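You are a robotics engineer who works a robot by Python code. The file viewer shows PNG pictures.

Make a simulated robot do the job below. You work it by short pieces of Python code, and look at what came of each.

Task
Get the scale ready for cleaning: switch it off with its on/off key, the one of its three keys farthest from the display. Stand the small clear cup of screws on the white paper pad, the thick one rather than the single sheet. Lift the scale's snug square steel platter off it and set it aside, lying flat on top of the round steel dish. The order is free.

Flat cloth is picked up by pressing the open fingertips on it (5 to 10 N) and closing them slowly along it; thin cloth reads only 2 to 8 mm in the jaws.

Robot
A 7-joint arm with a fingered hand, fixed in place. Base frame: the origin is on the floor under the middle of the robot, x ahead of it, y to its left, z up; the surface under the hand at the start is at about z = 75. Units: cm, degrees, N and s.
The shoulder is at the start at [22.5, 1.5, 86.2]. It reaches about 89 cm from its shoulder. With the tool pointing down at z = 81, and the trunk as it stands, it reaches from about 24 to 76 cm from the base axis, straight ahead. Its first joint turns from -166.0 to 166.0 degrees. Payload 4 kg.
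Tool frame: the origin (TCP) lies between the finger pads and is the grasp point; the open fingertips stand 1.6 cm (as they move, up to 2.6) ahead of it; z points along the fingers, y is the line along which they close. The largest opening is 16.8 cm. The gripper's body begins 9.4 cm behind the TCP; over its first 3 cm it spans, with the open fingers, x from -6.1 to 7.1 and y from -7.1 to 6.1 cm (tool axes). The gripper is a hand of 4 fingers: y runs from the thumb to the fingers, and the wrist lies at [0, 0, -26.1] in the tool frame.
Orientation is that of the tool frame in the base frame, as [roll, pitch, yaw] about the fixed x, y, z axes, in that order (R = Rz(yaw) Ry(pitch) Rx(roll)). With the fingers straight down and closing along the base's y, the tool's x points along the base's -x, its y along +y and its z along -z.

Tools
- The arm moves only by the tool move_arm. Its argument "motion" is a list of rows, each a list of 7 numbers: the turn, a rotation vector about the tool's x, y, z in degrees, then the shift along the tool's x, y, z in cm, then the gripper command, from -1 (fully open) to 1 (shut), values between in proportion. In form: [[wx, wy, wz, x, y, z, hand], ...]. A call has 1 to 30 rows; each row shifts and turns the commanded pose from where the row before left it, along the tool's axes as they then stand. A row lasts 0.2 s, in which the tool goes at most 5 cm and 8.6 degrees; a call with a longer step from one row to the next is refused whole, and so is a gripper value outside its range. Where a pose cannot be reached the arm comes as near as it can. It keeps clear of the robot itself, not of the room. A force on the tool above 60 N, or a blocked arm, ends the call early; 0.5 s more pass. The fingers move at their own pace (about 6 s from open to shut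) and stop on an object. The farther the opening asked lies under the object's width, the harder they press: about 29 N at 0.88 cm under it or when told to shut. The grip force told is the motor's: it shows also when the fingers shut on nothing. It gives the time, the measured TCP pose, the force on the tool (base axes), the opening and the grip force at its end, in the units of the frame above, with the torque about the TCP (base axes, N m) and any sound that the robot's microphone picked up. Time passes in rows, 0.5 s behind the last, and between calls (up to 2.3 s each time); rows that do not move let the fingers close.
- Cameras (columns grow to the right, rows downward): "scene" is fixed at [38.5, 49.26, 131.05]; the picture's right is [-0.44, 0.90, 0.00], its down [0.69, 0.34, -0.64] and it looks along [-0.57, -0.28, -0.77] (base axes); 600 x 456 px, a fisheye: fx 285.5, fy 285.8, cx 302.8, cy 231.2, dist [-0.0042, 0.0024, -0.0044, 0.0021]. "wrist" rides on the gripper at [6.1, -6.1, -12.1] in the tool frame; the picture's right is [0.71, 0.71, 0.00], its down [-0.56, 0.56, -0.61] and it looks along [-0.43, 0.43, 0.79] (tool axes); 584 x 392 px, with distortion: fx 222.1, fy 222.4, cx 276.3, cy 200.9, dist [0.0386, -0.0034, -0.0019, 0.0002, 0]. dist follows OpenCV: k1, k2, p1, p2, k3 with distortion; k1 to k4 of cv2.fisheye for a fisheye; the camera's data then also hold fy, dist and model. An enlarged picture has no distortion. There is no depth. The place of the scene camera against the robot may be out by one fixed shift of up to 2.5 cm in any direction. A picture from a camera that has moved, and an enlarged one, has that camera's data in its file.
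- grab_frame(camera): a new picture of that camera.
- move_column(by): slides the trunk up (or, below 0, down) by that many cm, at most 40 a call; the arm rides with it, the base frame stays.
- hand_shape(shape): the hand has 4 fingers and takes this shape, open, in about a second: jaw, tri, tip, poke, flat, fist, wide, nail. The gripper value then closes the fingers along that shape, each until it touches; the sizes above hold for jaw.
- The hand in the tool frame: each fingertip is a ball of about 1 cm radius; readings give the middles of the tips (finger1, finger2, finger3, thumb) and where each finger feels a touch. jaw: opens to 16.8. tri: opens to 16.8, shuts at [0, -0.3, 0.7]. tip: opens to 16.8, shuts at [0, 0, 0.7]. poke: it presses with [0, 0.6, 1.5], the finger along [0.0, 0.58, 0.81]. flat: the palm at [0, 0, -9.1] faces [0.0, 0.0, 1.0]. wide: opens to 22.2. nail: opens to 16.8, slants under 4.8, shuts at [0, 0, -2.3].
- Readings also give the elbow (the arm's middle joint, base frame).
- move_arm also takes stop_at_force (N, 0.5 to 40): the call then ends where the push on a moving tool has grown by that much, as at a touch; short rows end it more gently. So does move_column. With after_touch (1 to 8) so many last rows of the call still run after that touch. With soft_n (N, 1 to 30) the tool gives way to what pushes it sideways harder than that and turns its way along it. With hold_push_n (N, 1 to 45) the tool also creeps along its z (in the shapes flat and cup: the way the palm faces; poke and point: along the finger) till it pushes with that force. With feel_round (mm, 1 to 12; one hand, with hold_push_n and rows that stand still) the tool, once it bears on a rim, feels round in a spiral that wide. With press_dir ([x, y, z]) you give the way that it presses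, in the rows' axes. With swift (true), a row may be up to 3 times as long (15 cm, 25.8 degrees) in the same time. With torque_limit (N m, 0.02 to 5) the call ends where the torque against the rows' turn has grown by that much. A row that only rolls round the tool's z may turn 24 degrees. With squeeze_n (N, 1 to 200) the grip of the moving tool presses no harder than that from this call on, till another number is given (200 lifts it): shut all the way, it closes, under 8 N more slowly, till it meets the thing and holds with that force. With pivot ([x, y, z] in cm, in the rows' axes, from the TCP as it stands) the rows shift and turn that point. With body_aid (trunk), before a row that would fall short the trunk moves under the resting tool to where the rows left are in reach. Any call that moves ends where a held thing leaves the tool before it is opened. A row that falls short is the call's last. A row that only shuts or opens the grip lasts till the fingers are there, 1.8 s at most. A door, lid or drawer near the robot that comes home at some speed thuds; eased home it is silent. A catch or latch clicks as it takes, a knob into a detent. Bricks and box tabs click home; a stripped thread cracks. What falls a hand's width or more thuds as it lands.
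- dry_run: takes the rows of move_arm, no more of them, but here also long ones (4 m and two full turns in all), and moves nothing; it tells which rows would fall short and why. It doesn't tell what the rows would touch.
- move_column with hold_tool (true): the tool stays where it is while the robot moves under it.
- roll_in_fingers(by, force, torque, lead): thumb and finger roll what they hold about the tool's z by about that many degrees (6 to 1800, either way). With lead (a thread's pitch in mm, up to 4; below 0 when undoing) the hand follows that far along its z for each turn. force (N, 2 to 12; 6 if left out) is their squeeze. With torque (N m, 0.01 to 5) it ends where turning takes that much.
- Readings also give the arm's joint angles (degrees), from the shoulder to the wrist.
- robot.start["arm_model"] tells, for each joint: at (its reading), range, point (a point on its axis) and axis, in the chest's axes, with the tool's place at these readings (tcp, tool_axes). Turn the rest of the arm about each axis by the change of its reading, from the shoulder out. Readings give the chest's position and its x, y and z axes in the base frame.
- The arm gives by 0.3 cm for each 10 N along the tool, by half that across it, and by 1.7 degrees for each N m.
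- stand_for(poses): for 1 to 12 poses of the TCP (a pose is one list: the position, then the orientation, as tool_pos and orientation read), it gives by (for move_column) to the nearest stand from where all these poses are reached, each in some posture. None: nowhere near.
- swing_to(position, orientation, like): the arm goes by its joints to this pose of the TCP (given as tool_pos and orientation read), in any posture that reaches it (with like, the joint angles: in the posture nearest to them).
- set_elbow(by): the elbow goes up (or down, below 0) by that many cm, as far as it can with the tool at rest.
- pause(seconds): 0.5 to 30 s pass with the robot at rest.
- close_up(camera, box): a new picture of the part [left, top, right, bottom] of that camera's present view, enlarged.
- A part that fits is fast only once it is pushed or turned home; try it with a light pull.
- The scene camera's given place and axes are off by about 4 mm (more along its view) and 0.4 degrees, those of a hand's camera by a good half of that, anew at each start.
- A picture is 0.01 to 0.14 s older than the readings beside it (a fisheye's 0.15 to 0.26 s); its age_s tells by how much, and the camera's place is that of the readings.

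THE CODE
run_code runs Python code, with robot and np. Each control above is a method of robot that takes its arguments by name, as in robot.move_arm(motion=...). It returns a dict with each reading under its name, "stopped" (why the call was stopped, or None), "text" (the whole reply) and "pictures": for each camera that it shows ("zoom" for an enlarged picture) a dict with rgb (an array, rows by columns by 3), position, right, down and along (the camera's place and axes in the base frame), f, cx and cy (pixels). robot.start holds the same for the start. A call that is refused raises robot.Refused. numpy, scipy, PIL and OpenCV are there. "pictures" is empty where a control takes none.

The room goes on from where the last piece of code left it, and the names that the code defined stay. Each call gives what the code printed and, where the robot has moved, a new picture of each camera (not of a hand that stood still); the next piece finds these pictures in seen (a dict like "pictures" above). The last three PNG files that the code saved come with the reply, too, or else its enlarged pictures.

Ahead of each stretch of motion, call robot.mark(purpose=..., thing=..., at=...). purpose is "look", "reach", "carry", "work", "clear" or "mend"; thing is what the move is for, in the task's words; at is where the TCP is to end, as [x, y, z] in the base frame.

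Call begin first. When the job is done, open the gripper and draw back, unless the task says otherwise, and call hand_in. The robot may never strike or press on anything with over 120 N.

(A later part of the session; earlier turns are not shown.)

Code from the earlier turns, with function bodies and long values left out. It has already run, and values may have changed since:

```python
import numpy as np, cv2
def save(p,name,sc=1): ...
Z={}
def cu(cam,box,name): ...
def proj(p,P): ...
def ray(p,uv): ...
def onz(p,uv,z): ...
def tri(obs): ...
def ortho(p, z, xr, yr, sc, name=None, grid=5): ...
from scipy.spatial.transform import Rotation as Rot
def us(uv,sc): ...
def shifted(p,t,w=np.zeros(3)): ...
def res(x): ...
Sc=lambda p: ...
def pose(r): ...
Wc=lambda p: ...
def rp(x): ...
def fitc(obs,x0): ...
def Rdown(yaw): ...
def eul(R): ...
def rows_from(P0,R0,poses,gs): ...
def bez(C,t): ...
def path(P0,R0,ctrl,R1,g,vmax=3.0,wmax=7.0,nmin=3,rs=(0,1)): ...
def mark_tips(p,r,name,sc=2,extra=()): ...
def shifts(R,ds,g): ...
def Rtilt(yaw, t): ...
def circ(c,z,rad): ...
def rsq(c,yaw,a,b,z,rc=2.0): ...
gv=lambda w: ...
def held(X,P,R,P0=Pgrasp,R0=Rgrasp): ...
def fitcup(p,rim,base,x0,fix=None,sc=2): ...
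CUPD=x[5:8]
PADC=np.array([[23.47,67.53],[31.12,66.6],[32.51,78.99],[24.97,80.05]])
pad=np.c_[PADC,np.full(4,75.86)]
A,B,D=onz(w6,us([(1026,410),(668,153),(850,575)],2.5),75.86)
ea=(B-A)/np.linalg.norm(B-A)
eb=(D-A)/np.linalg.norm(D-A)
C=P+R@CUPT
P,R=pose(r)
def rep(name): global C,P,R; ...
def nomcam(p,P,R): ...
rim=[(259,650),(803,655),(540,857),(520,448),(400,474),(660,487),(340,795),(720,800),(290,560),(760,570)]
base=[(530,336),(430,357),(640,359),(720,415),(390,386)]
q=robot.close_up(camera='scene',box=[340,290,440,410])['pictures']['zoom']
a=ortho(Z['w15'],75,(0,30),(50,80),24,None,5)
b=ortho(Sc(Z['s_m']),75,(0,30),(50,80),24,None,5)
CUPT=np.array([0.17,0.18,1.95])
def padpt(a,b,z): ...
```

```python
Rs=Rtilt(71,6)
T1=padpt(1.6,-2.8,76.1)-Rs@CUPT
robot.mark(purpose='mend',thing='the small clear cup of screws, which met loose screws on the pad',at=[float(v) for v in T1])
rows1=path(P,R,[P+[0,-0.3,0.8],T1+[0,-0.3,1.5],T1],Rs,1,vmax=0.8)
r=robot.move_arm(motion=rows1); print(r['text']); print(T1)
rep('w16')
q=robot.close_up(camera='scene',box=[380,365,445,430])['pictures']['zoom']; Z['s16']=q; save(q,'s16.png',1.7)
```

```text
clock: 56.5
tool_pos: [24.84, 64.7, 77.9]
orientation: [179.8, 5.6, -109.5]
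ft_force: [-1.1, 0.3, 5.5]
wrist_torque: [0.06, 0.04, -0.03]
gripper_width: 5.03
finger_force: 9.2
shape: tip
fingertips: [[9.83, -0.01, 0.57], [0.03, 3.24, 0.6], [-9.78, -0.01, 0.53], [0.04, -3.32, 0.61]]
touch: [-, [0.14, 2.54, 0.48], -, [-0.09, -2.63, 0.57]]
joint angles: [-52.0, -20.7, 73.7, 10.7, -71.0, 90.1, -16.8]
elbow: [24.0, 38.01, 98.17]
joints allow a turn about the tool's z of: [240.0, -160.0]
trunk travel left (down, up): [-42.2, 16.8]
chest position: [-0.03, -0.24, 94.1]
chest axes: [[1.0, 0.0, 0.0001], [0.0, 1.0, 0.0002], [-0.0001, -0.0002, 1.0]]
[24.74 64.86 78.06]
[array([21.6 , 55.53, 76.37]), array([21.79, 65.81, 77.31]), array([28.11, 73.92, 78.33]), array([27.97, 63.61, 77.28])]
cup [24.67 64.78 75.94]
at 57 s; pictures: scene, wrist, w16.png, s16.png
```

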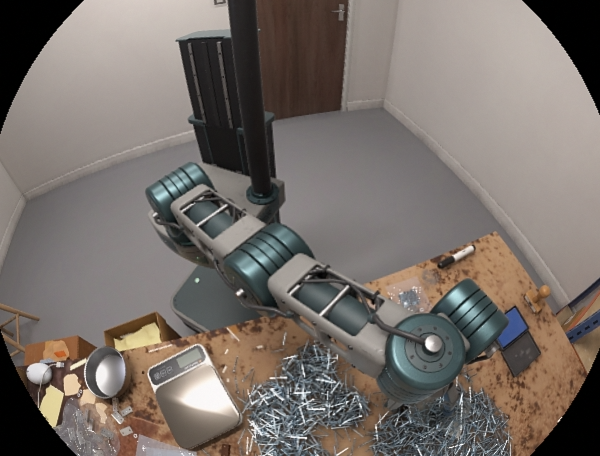

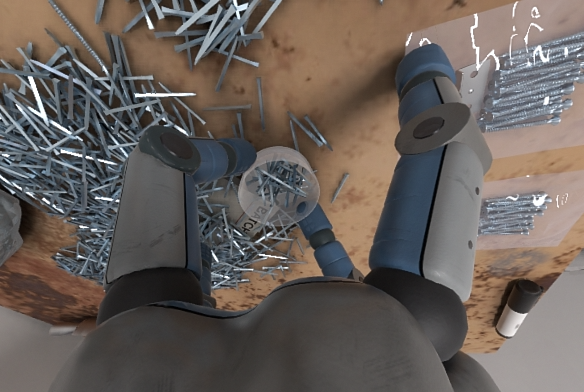

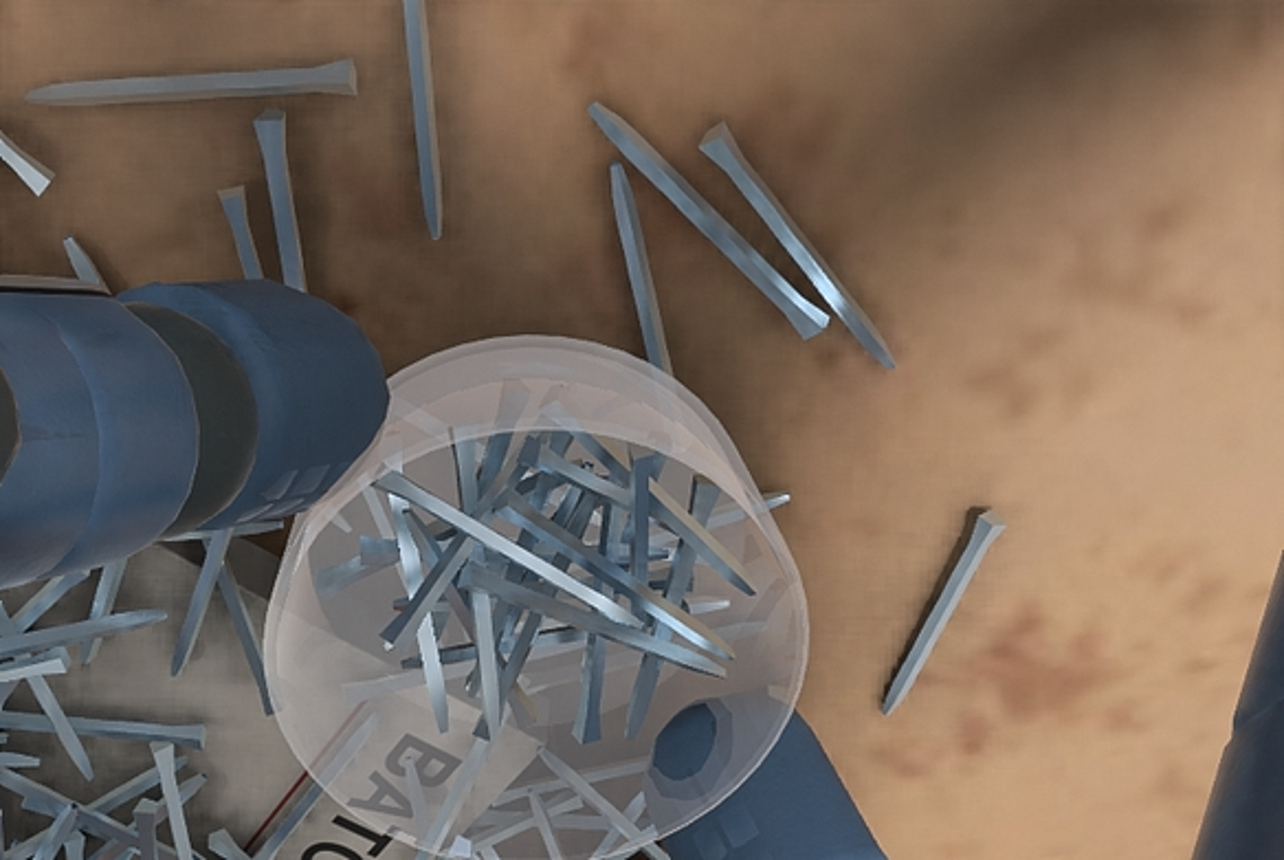

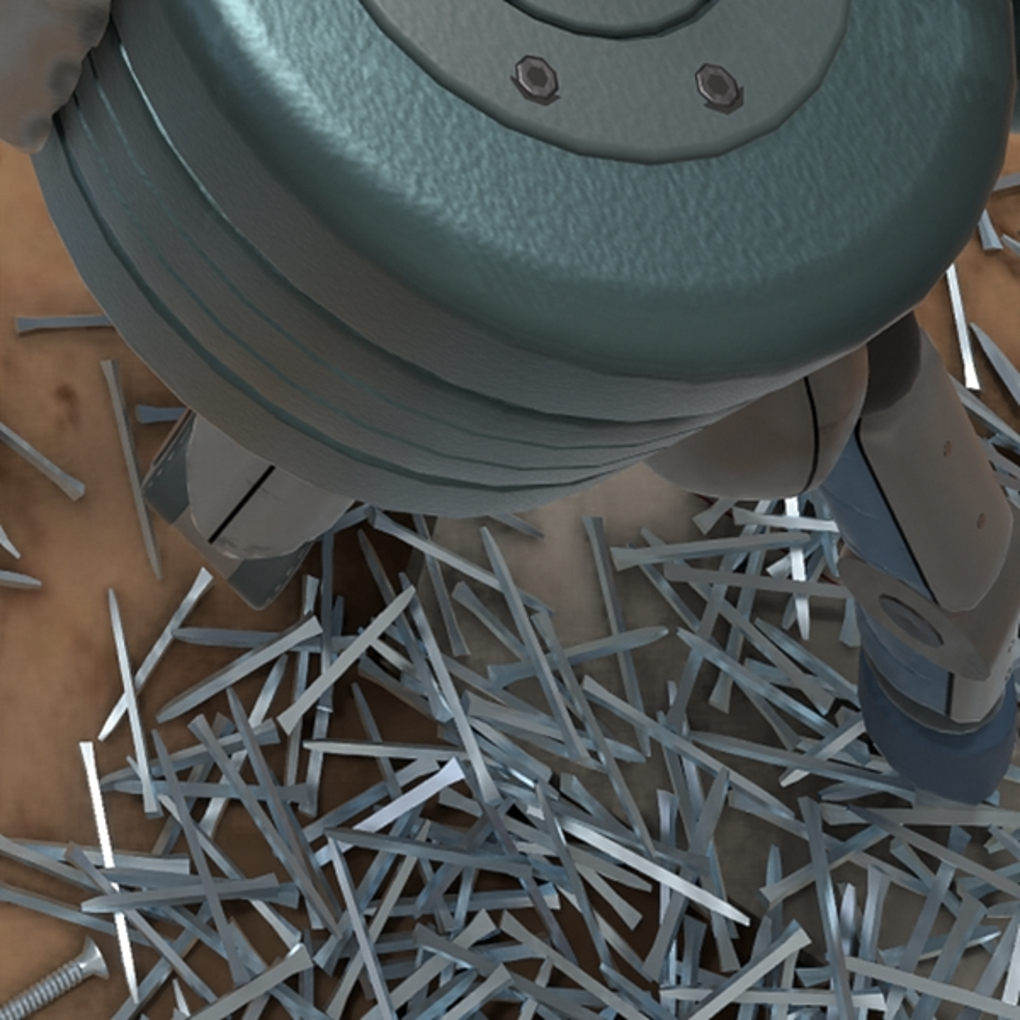

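```python
q=robot.close_up(camera='wrist',box=[225,138,335,233])['pictures']['zoom']; Z['w17']=q
rim=[(263,660),(809,640),(520,424),(400,460),(660,447),(340,812),(720,808),(290,550),(770,530)]
base=[(530,334),(430,356),(640,357),(720,422),(390,385)]
for cam in (Z['w16'],nomcam(Z['w16'],P,R)):
    x,e=fitcup(cam,rim,base,[*C,0,0],CUPD,2.2); print(x,e,R.T@(x[:3]-P))
    print('pad corner',onz(cam,us([(545,745)],2.2),75.8))
def cupcirc(x):
    Rc=Rot.from_rotvec([np.radians(x[3]),np.radians(x[4]),0]).as_matrix()
    return [circ([0,0],CUPD[2],CUPD[0])@Rc.T+x[:3],circ([0,0],0,CUPD[1])@Rc.T+x[:3]]
mark_tips(nomcam(q,P,R),r,'w17.png',2.5,cupcirc(x))
print(robot.dry_run(motion=[[0,0,0,0,0,0,1]])['text'])
```

```text
[24.96 64.96 75.99  6.19 -2.78] [-1.17 -0.99  1.11 -1.27  0.19  2.04 -1.04  0.5  -0.81  0.62  0.46  0.97
  1.27 -2.17] [-0.09 -0.03  1.93]
pad corner [[23.39 67.8  75.8 ]]
[24.8  64.81 76.1   5.97 -2.68] [-1.17 -0.99  1.11 -1.27  0.19  2.05 -1.05  0.5  -0.81  0.62  0.46  0.98
  1.28 -2.18] [0.09 0.07 1.8 ]
pad corner [[23.19 67.75 75.8 ]]
every row is in reach
fingertips at the last pose, as now bent (base frame): [[21.5, 55.6, 76.2], [21.6, 65.9, 77.1], [28.0, 74.0, 78.2], [27.9, 63.7, 77.1]]
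at 61 s; pictures: scene, wrist, w17.png
```

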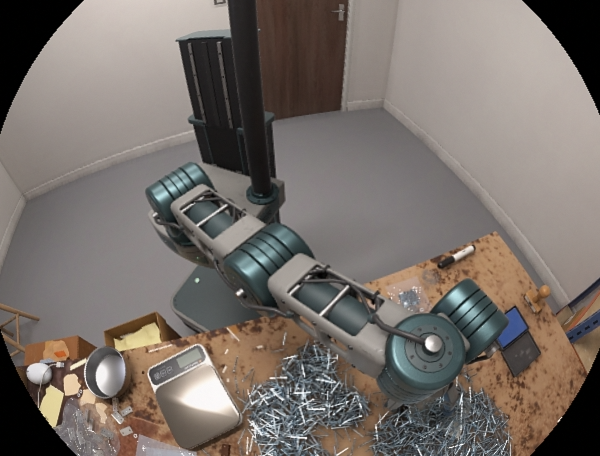

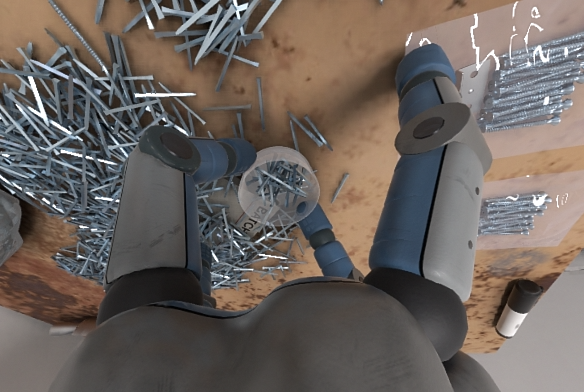

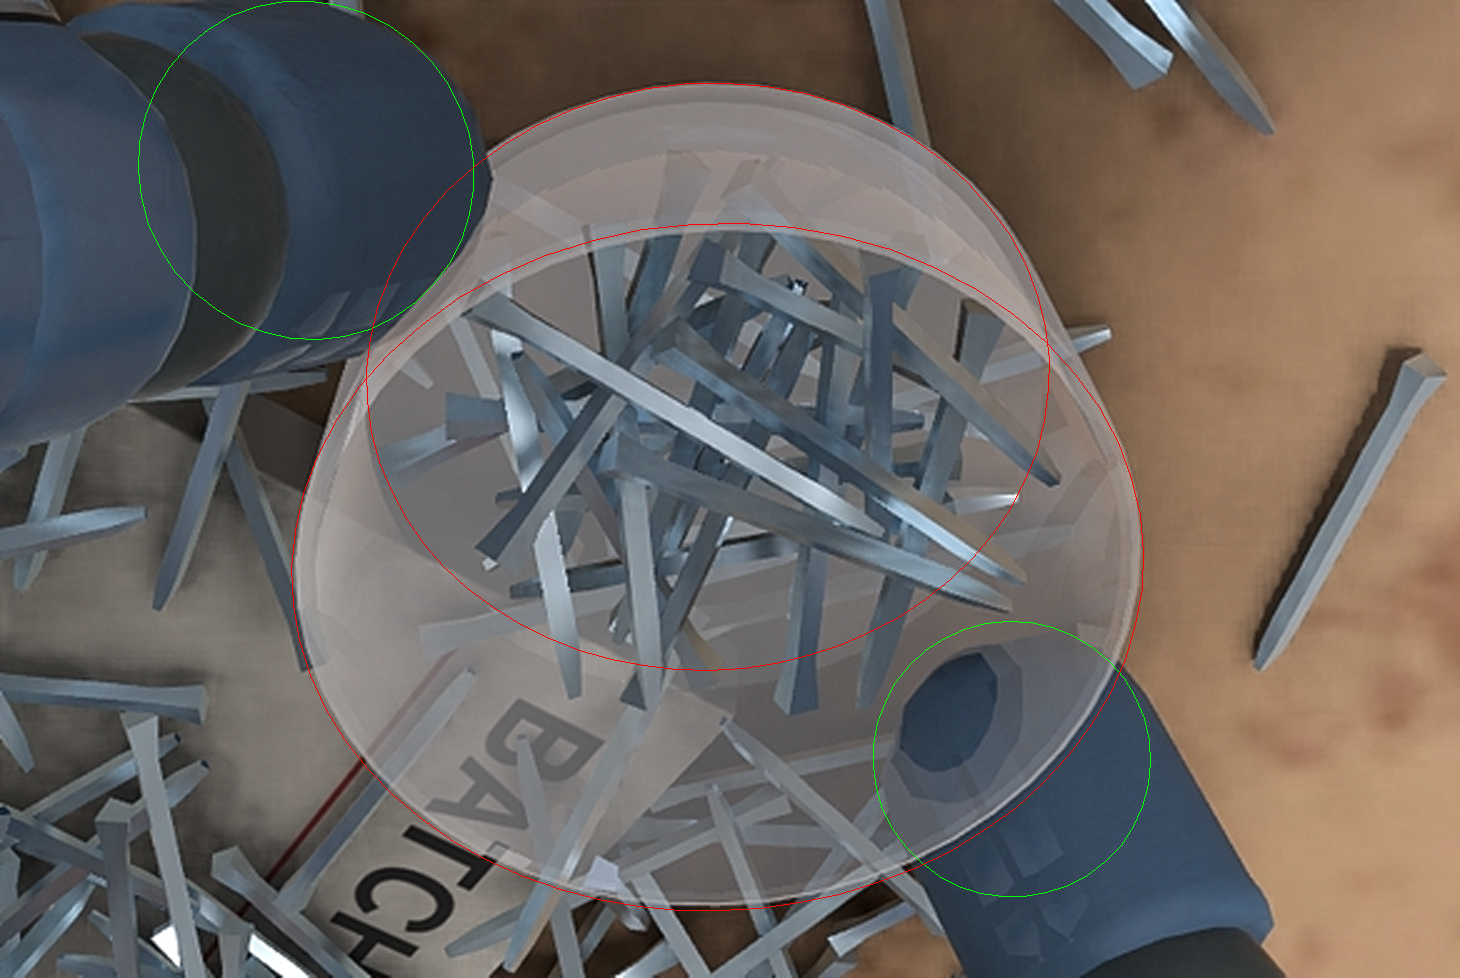

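```python
CUPT=np.array([0.03,0.03,1.85])
for t in (2,3,3.5,4,5):
    Rs=Rtilt(72,t); Rm=Rtilt(71,2)
    Tm=padpt(1.75,-2.2,76.0)-Rm@CUPT; T2=padpt(3.0,2.9,76.0)-Rs@CUPT
    ps=[(Tm,Rm)]; rows=rows_from(P,R,ps,[1])+path(Tm,Rm,[T2],Rs,1,vmax=0.6,rs=(0.5,1))
    print(t,len(rows),robot.dry_run(motion=rows)['text'],robot.stand_for(poses=[[float(v) for v in T2]+eul(Rs)])['text'])
```

```text
2 14 would fall short: row 11, 12 (row 11: the arm can't take that pose from this posture; short by 0.7 cm and 0.0 degrees; no clear posture reaches the last pose from here; it does with the tool turned by [13.0, 7.0, 0.0] degrees about the base axes; with body_aid the robot looks for a place from which the rows are in reach)
fingertips at the last pose, as now bent (base frame): [[23.6, 61.1, 76.8], [23.5, 71.5, 77.1], [29.6, 79.8, 77.5], [29.8, 69.4, 77.1]] by: None
3 14 would fall short: row 11, 12 (row 11: the arm can't take that pose from this posture; short by 0.4 cm and 0.0 degrees; the last pose is in reach with the trunk moved by 5.0 cm; with body_aid the robot looks for a place from which the rows are in reach)
fingertips at the last pose, as now bent (base frame): [[23.6, 61.1, 76.6], [23.5, 71.4, 77.1], [29.6, 79.7, 77.7], [29.8, 69.4, 77.1]] by: 10.0
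3.5 14 would fall short: row 12 (row 12: the arm can't take that pose from this posture; short by 0.5 cm and 0.0 degrees; the last pose is in reach with the trunk moved by 5.0 cm; with body_aid the robot looks for a place from which the rows are in reach)
fingertips at the last pose, as now bent (base frame): [[23.6, 61.1, 76.5], [23.5, 71.4, 77.1], [29.6, 79.7, 77.8], [29.8, 69.4, 77.1]] by: 10.0
4 14 would fall short: row 13 (row 13: the arm can't take that pose from this posture; short by 0.4 cm and 0.0 degrees; the last pose is in reach with the trunk moved by 5.0 cm; with body_aid the robot looks for a place from which the rows are in reach)
fingertips at the last pose, as now bent (base frame): [[23.6, 61.1, 76.5], [23.5, 71.4, 77.1], [29.6, 79.7, 77.9], [29.8, 69.4, 77.1]] by: 10.0
5 14 every row is in reach
fingertips at the last pose, as now bent (base frame): [[23.6, 61.1, 76.3], [23.5, 71.4, 77.1], [29.6, 79.7, 78.0], [29.8, 69.4, 77.1]] by: 10.0
at 64 s; pictures: scene, wrist
```

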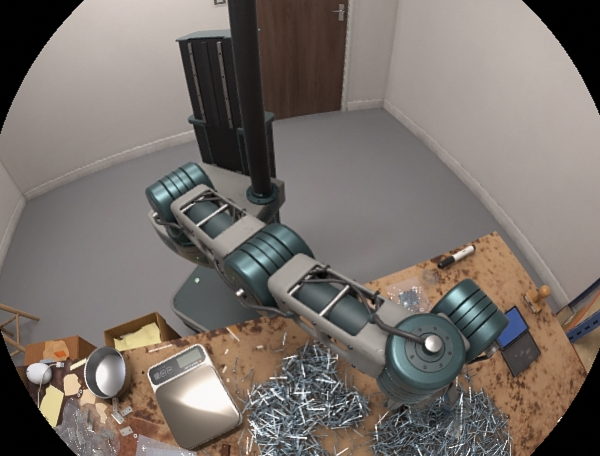

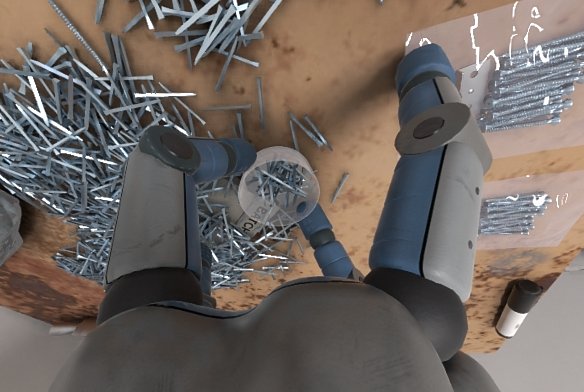

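```python
Pc=P+[-0.12,0.09,-0.17]
Rm=Rtilt(71,2.0)
T2=padpt(2.5,0.8,76.05)-Rm@CUPT
robot.mark(purpose='carry',thing='the small clear cup of screws',at=[26.75,70.45,77.7])
rows=path(Pc,R,[Pc+[0.05,0.25,0.17],Pc+[0.1,0.5,0.2],T2],Rm,1,vmax=0.45,rs=(0,0.25)); print(len(rows))
r=robot.move_arm(motion=rows,stop_at_force=9); print(r['text']); print(T2)
rep('w18')
q=robot.close_up(camera='wrist',box=[225,138,335,238])['pictures']['zoom']; Z['w19']=q; save(q,'w19.png',2.5)
```

```text
13
clock: 67.0
tool_pos: [26.03, 68.31, 78.05]
orientation: [180.0, 2.2, -109.0]
ft_force: [-0.5, -1.8, 6.4]
wrist_torque: [0.01, 0.05, 0.03]
gripper_width: 5.04
finger_force: 9.4
shape: tip
fingertips: [[9.83, -0.01, 0.57], [0.02, 3.16, 0.62], [-9.78, -0.01, 0.53], [0.04, -3.32, 0.61]]
touch: [-, [0.0, 2.59, 0.58], -, [0.05, -2.62, 0.61]]
joint angles: [-70.5, -0.3, 70.3, 17.6, -28.7, 90.0, -61.6]
elbow: [19.83, 40.11, 99.58]
joints allow a turn about the tool's z of: [280.0, -110.0]
trunk travel left (down, up): [-42.2, 16.8]
chest position: [-0.05, -0.26, 94.08]
chest axes: [[1.0, 0.0001, 0.0003], [-0.0001, 1.0, 0.0005], [-0.0003, -0.0005, 1.0]]
[25.97 68.37 77.9 ]
[array([22.85, 59.04, 77.1 ]), array([23.04, 69.34, 77.43]), array([29.23, 77.57, 77.9 ]), array([29.16, 67.21, 77.44])]
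cup [26.01 68.36 76.2 ]
at 68 s; pictures: scene, wrist, w18.png, w19.png
```

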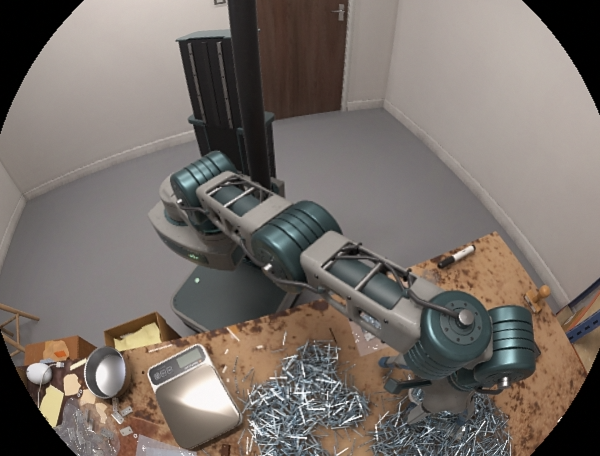

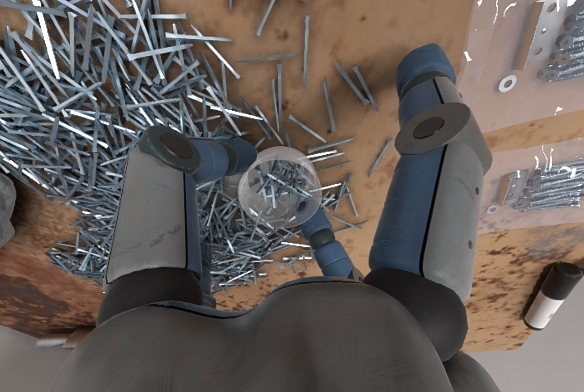

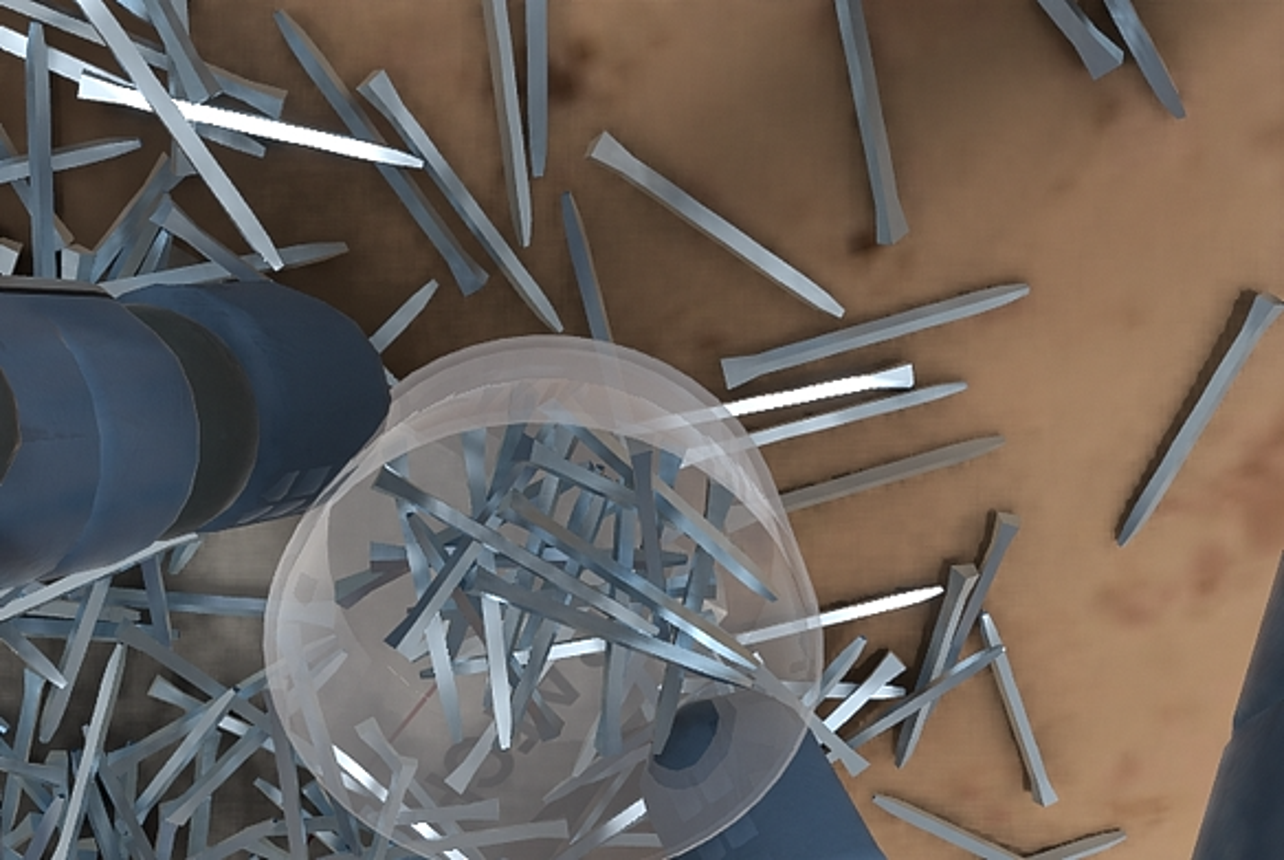

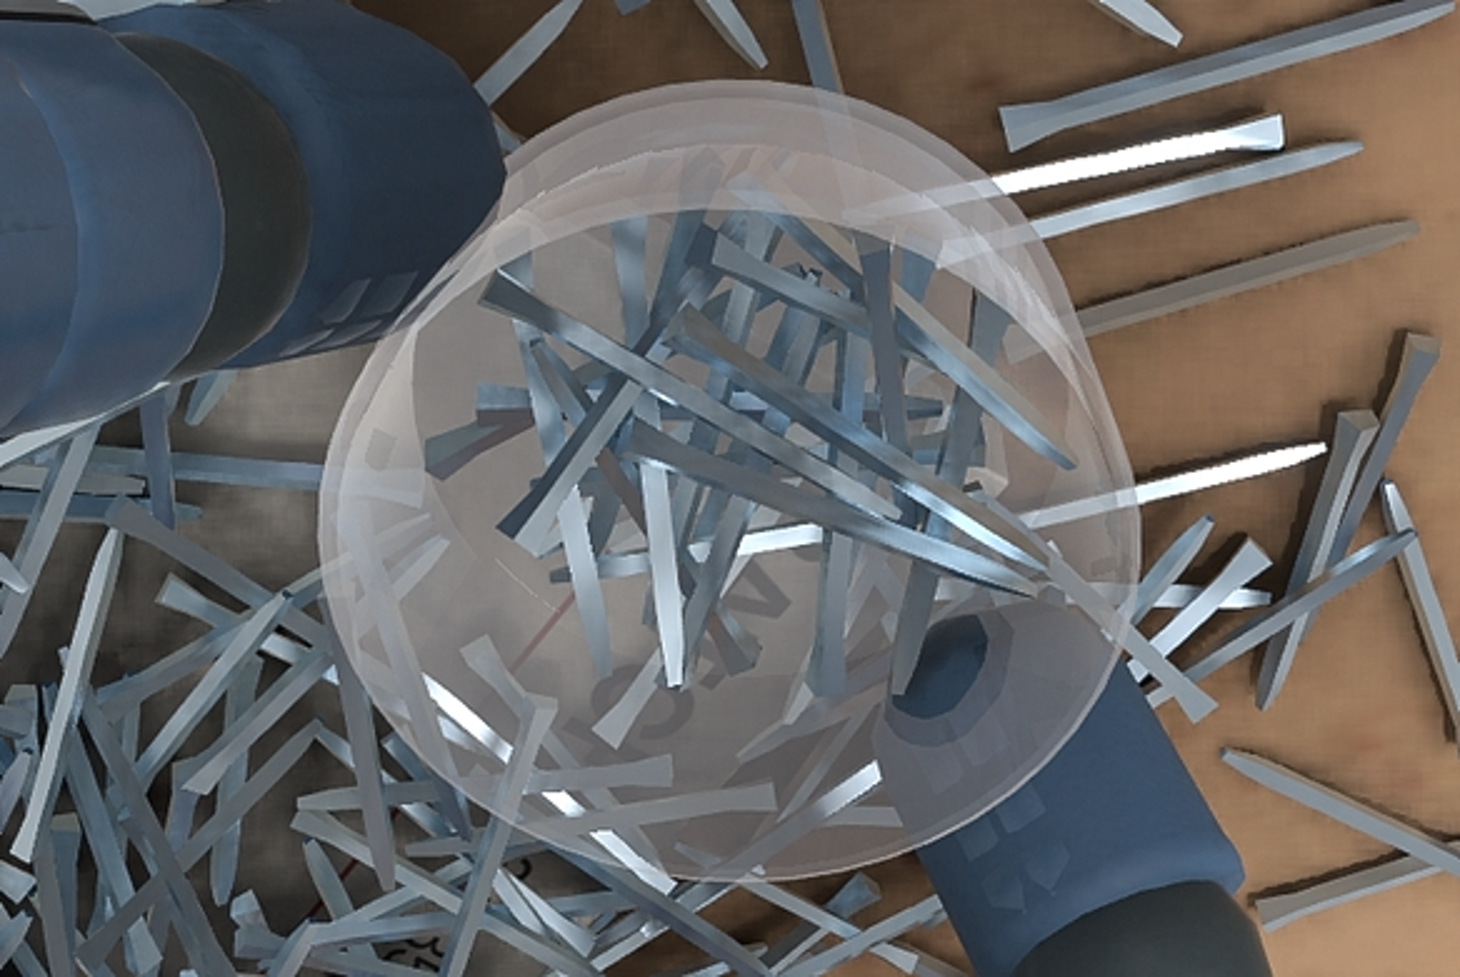

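```python
rim=[(318,530),(1142,560),(740,202),(720,882),(560,240),(920,245),(420,760),(1020,780),(380,370),(1090,390),(560,850),(880,860)]
base=[(745,78),(620,102),(880,104),(980,170),(520,162)]
for cam in (Z['w19'],nomcam(Z['w19'],P,R)):
    x,e=fitcup(cam,rim,base,[*C,0,0],CUPD,2.5); print(x,e,R.T@(x[:3]-P))
padw=np.array([A,A+7.6*ea,A+7.6*ea+12.6*eb,A+12.6*eb]); padw[:,2]=75.8
mark_tips(Z['w19'],r,'w19m.png',2.5,cupcirc(x)+[padw])
q=robot.close_up(camera='scene',box=[380,365,445,430])['pictures']['zoom']; Z['s19']=q; mark_tips(Sc(q),r,'s19.png',1.7,[pad])
a=ortho(Z['w18'],75.8,(20,32),(63,75),58,None,2); b=ortho(Z['w6'],75.8,(20,32),(63,75),58,None,2)
save(np.hstack([a,b]),'c2.png')
```

```text
[25.84 68.26 76.37  2.73  1.79] [ 1.03 -0.26  1.33  0.75 -1.5   0.24  0.32 -2.5  -0.92 -1.3   1.07 -0.03
  1.21 -0.74  2.01  1.28 -2.65] [0.17 0.17 1.67]
[25.79 68.18 76.45  2.59  1.87] [ 1.02 -0.27  1.33  0.75 -1.5   0.24  0.32 -2.51 -0.92 -1.3   1.07 -0.03
  1.22 -0.75  2.01  1.29 -2.65] [0.26 0.18 1.59]
at 70 s; pictures: w19m.png, s19.png, c2.png
```

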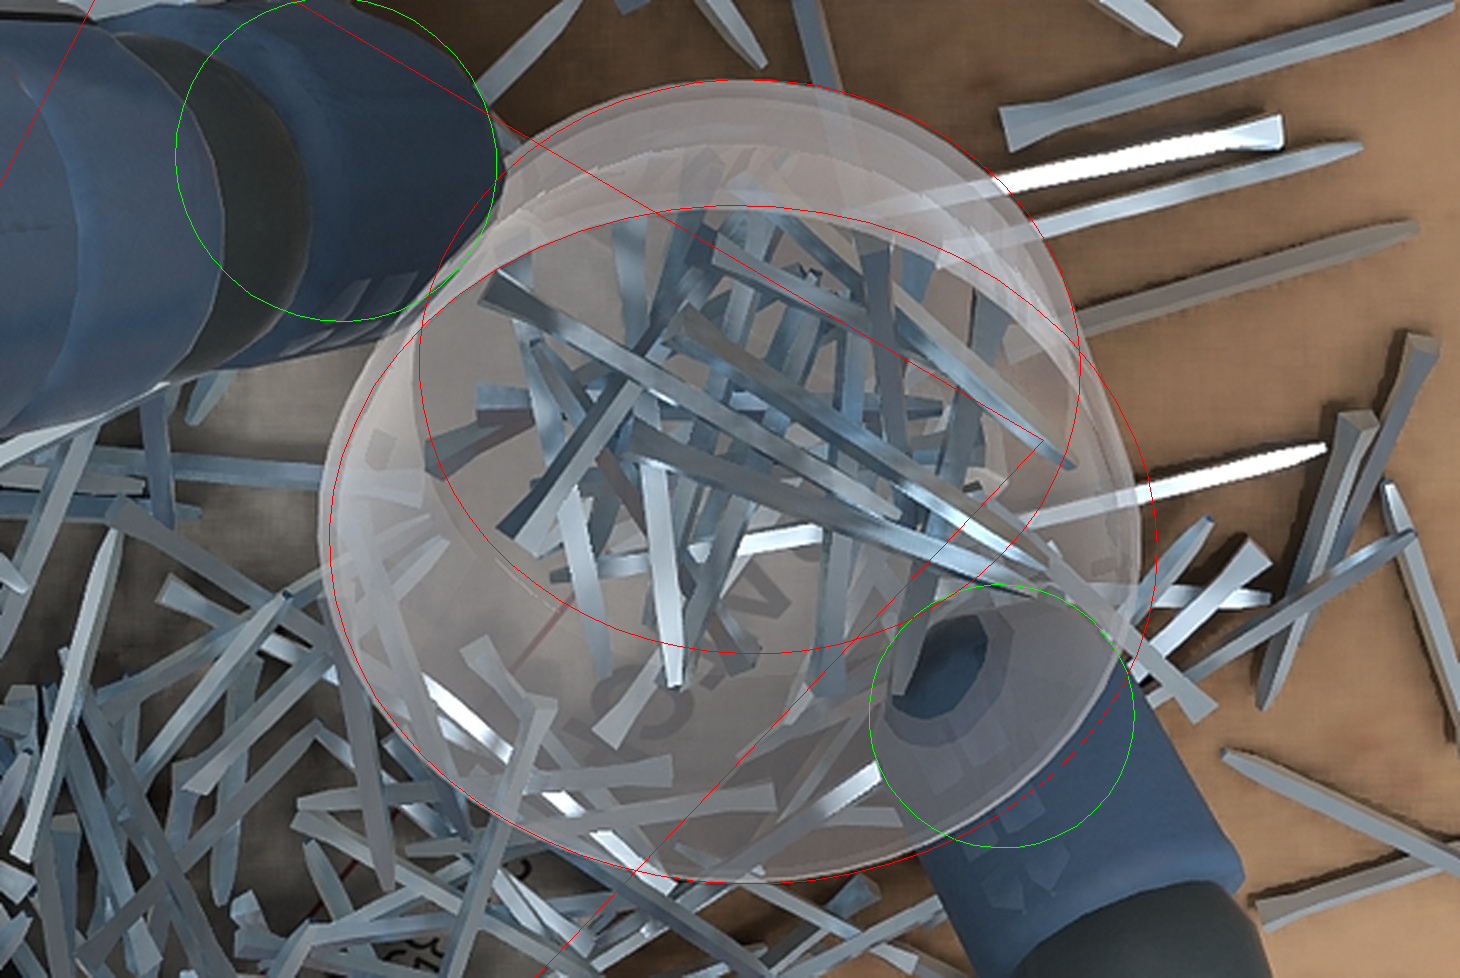

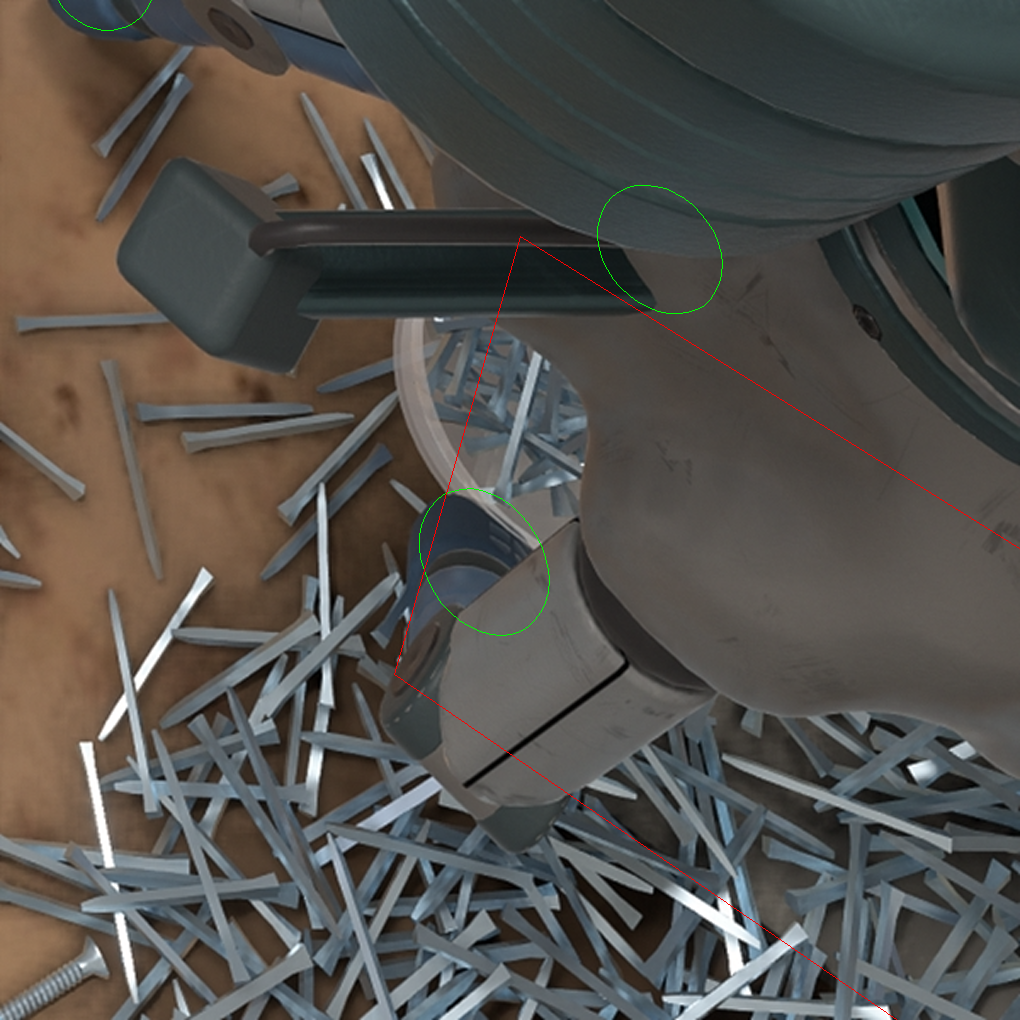

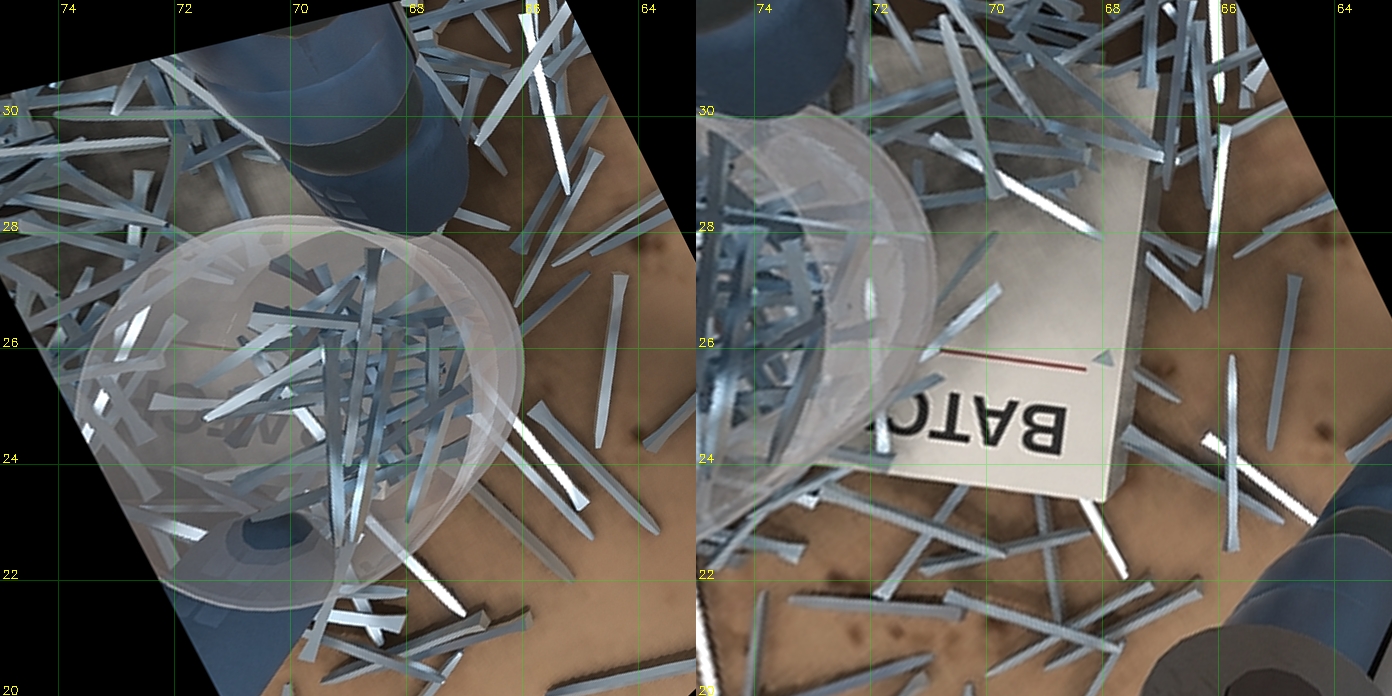

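```python
CUPT=np.array([0.2,0.17,1.65])
Pc=P+[0,0.03,-0.19]
T=np.array([24.8,62.5,80.3])
robot.mark(purpose='mend',thing='the white paper pad, where loose screws lie in the way of the cup',at=[float(v) for v in T])
rows=path(Pc,R,[Pc+[0,0,2.4],T+[0.5,2,0.2],T],Rm,1,vmax=1.2); print(len(rows))
r=robot.move_arm(motion=rows); print(r['text'])
P,R=pose(r); C=P+R@CUPT
TG=padpt(3.1,3.1,75.8); dS=np.r_[PADC[0],75.86]-A
def look(tag):
    q=robot.close_up(camera='wrist',box=[180,140,330,275])['pictures']['zoom']; Z['w'+tag]=q; mark_tips(q,r,'w'+tag+'.png',2.5,[padw,circ(TG,75.8,2.41)])
    q=robot.close_up(camera='scene',box=[385,370,450,435])['pictures']['zoom']; Z['s'+tag]=q; mark_tips(Sc(q),r,'s'+tag+'.png',1.7,[pad,circ(TG+dS,75.8,2.41)])
look('20')
```

```text
9
clock: 72.7
tool_pos: [24.65, 62.64, 80.38]
orientation: [-179.8, 1.7, -109.0]
ft_force: [0.7, 0.0, -0.1]
wrist_torque: [-0.02, 0.03, 0.0]
gripper_width: 5.0
finger_force: 8.8
shape: tip
fingertips: [[9.83, -0.01, 0.57], [-0.07, 3.19, 0.68], [-9.78, -0.01, 0.53], [0.04, -3.32, 0.61]]
touch: [-, [0.07, 2.59, 0.65], -, [-0.04, -2.62, 0.56]]
joint angles: [-58.0, -12.1, 63.7, 24.5, -74.3, 90.2, -16.6]
elbow: [23.49, 37.72, 102.06]
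joints allow a turn about the tool's z of: [240.0, -150.0]
trunk travel left (down, up): [-42.2, 16.8]
chest position: [-0.0, -0.0, 93.83]
chest axes: [[1.0, 0.0, -0.0001], [0.0, 1.0, -0.0002], [0.0001, 0.0002, 1.0]]
at 74 s; pictures: scene, wrist, w20.png, s20.png
```

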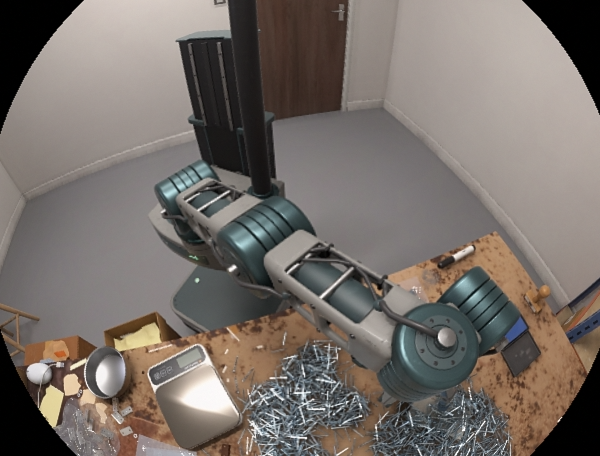

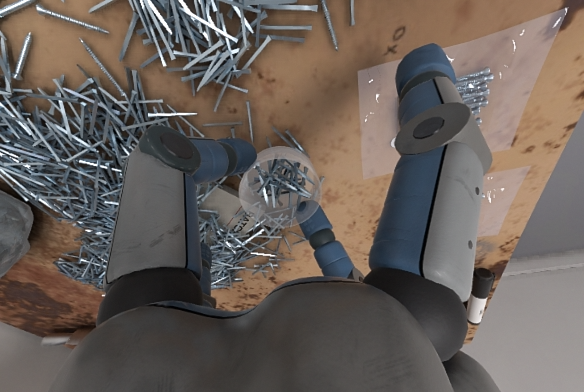

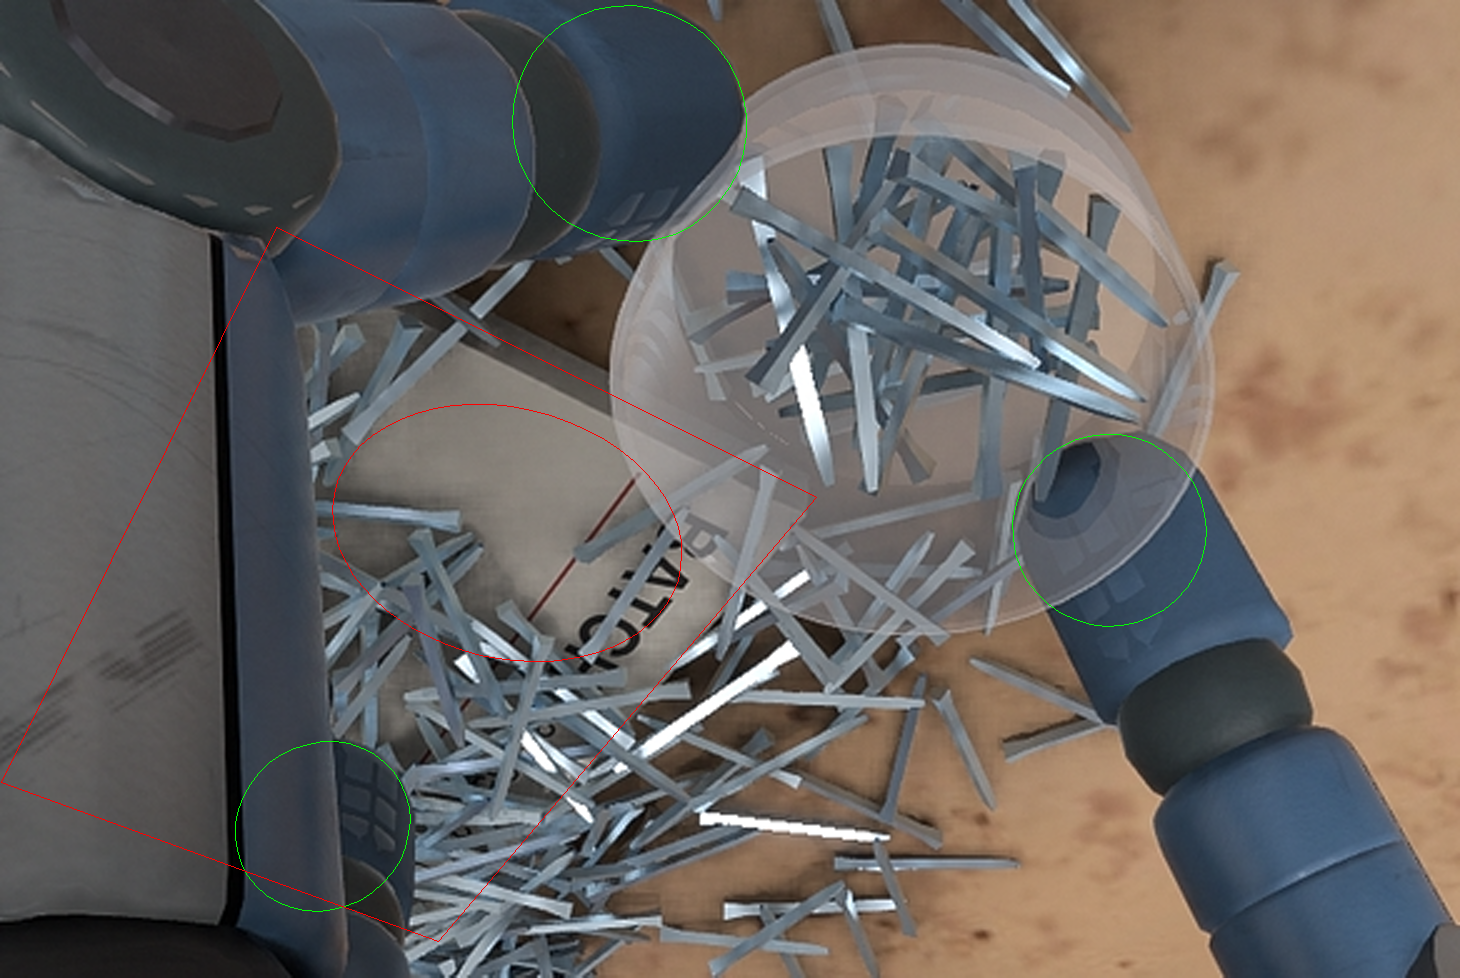

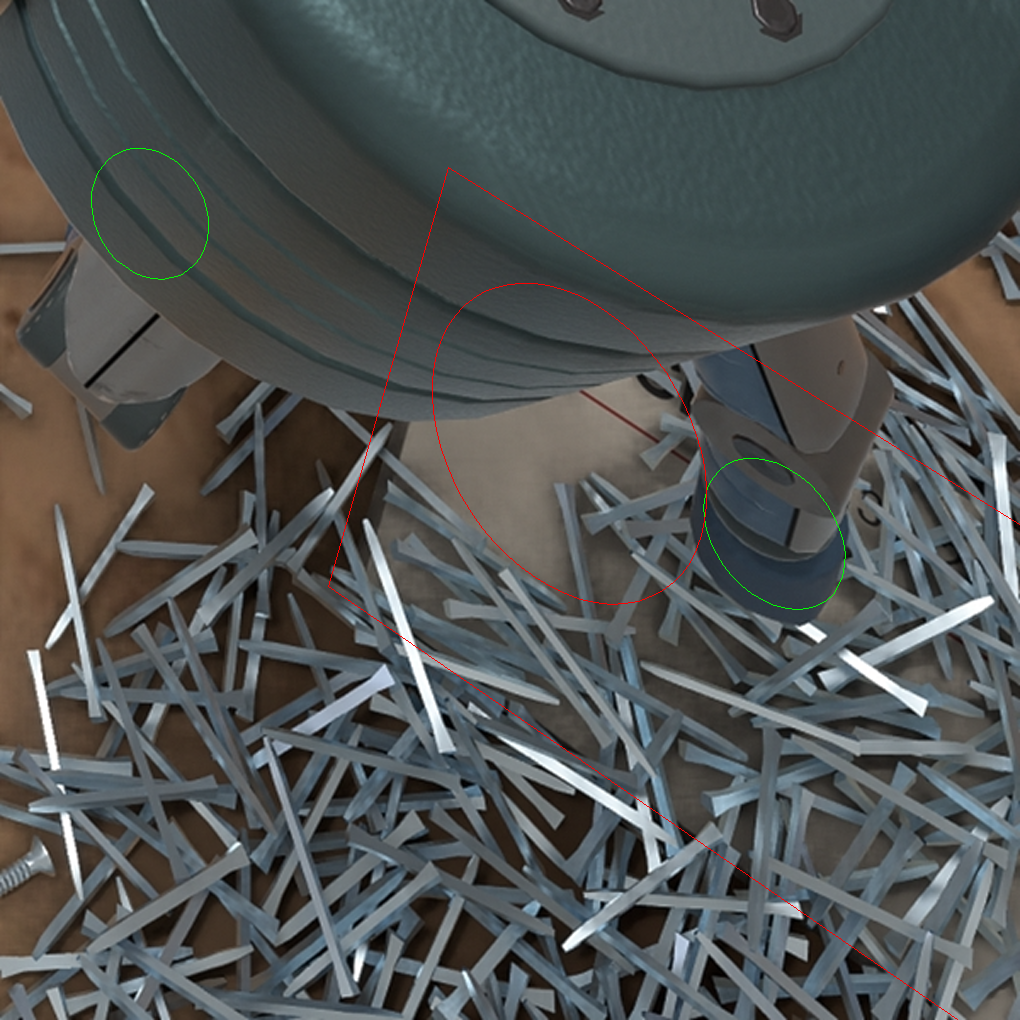

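```python
w20=Z['w20']
e1,e2,e3,e4=onz(w20,us([(460,344),(606,413),(640,690),(735,588)],2.5),75.8); print(e1,e2,e3,e4)
ea2=(e1-e2)/np.linalg.norm(e1-e2); eb2=(e3-e4)/np.linalg.norm(e3-e4); print(ea2,eb2)
A2=A+ea*np.mean([(e3-A)@ea,(e4-A)@ea])+eb*np.mean([(e1-A)@eb,(e2-A)@eb]); print(A2)
for a_,b_ in [((580,555),(765,450)),((680,512),(580,655)),((770,470),(718,660)),((460,520),(320,507)),((420,535),(490,680)),((480,548),(380,605)),((505,610),(560,700)),((475,625),(630,735)),((412,588),(465,740)),((350,440),(525,270)),((410,322),(330,480))]:
    X=onz(w20,us([a_,b_],2.5),76.1); c=X.mean(0)-A2; print(np.round([c@ea,c@eb,np.linalg.norm(X[0]-X[1])],2))
a=ortho(w20,76.1,(20,33),(65,78),54,None,1); b=ortho(shifted(Sc(Z['s20']),-dS),76.1,(20,33),(65,78),54,None,1)
save(np.hstack([a,b]),'c2.png')
```

```text
[28.42 67.64 75.8 ] [26.4  67.85 75.8 ] [24.14 72.63 75.8 ] [23.69 70.   75.8 ]
[ 0.99 -0.1   0.  ] [0.17 0.99 0.  ]
[23.54 68.26 75.86]
[1.55 0.62 3.25]
[1.31 2.3  3.26]
[0.14 1.11 3.73]
[4.6  2.93 1.87]
[3.11 4.12 2.92]
[3.69 3.73 1.96]
[1.8  4.34 1.95]
[1.3  4.65 3.06]
[2.84 5.35 3.22]
[5.14 0.19 3.76]
[5.55 1.33 3.  ]
at 74 s; pictures: c2.png
```

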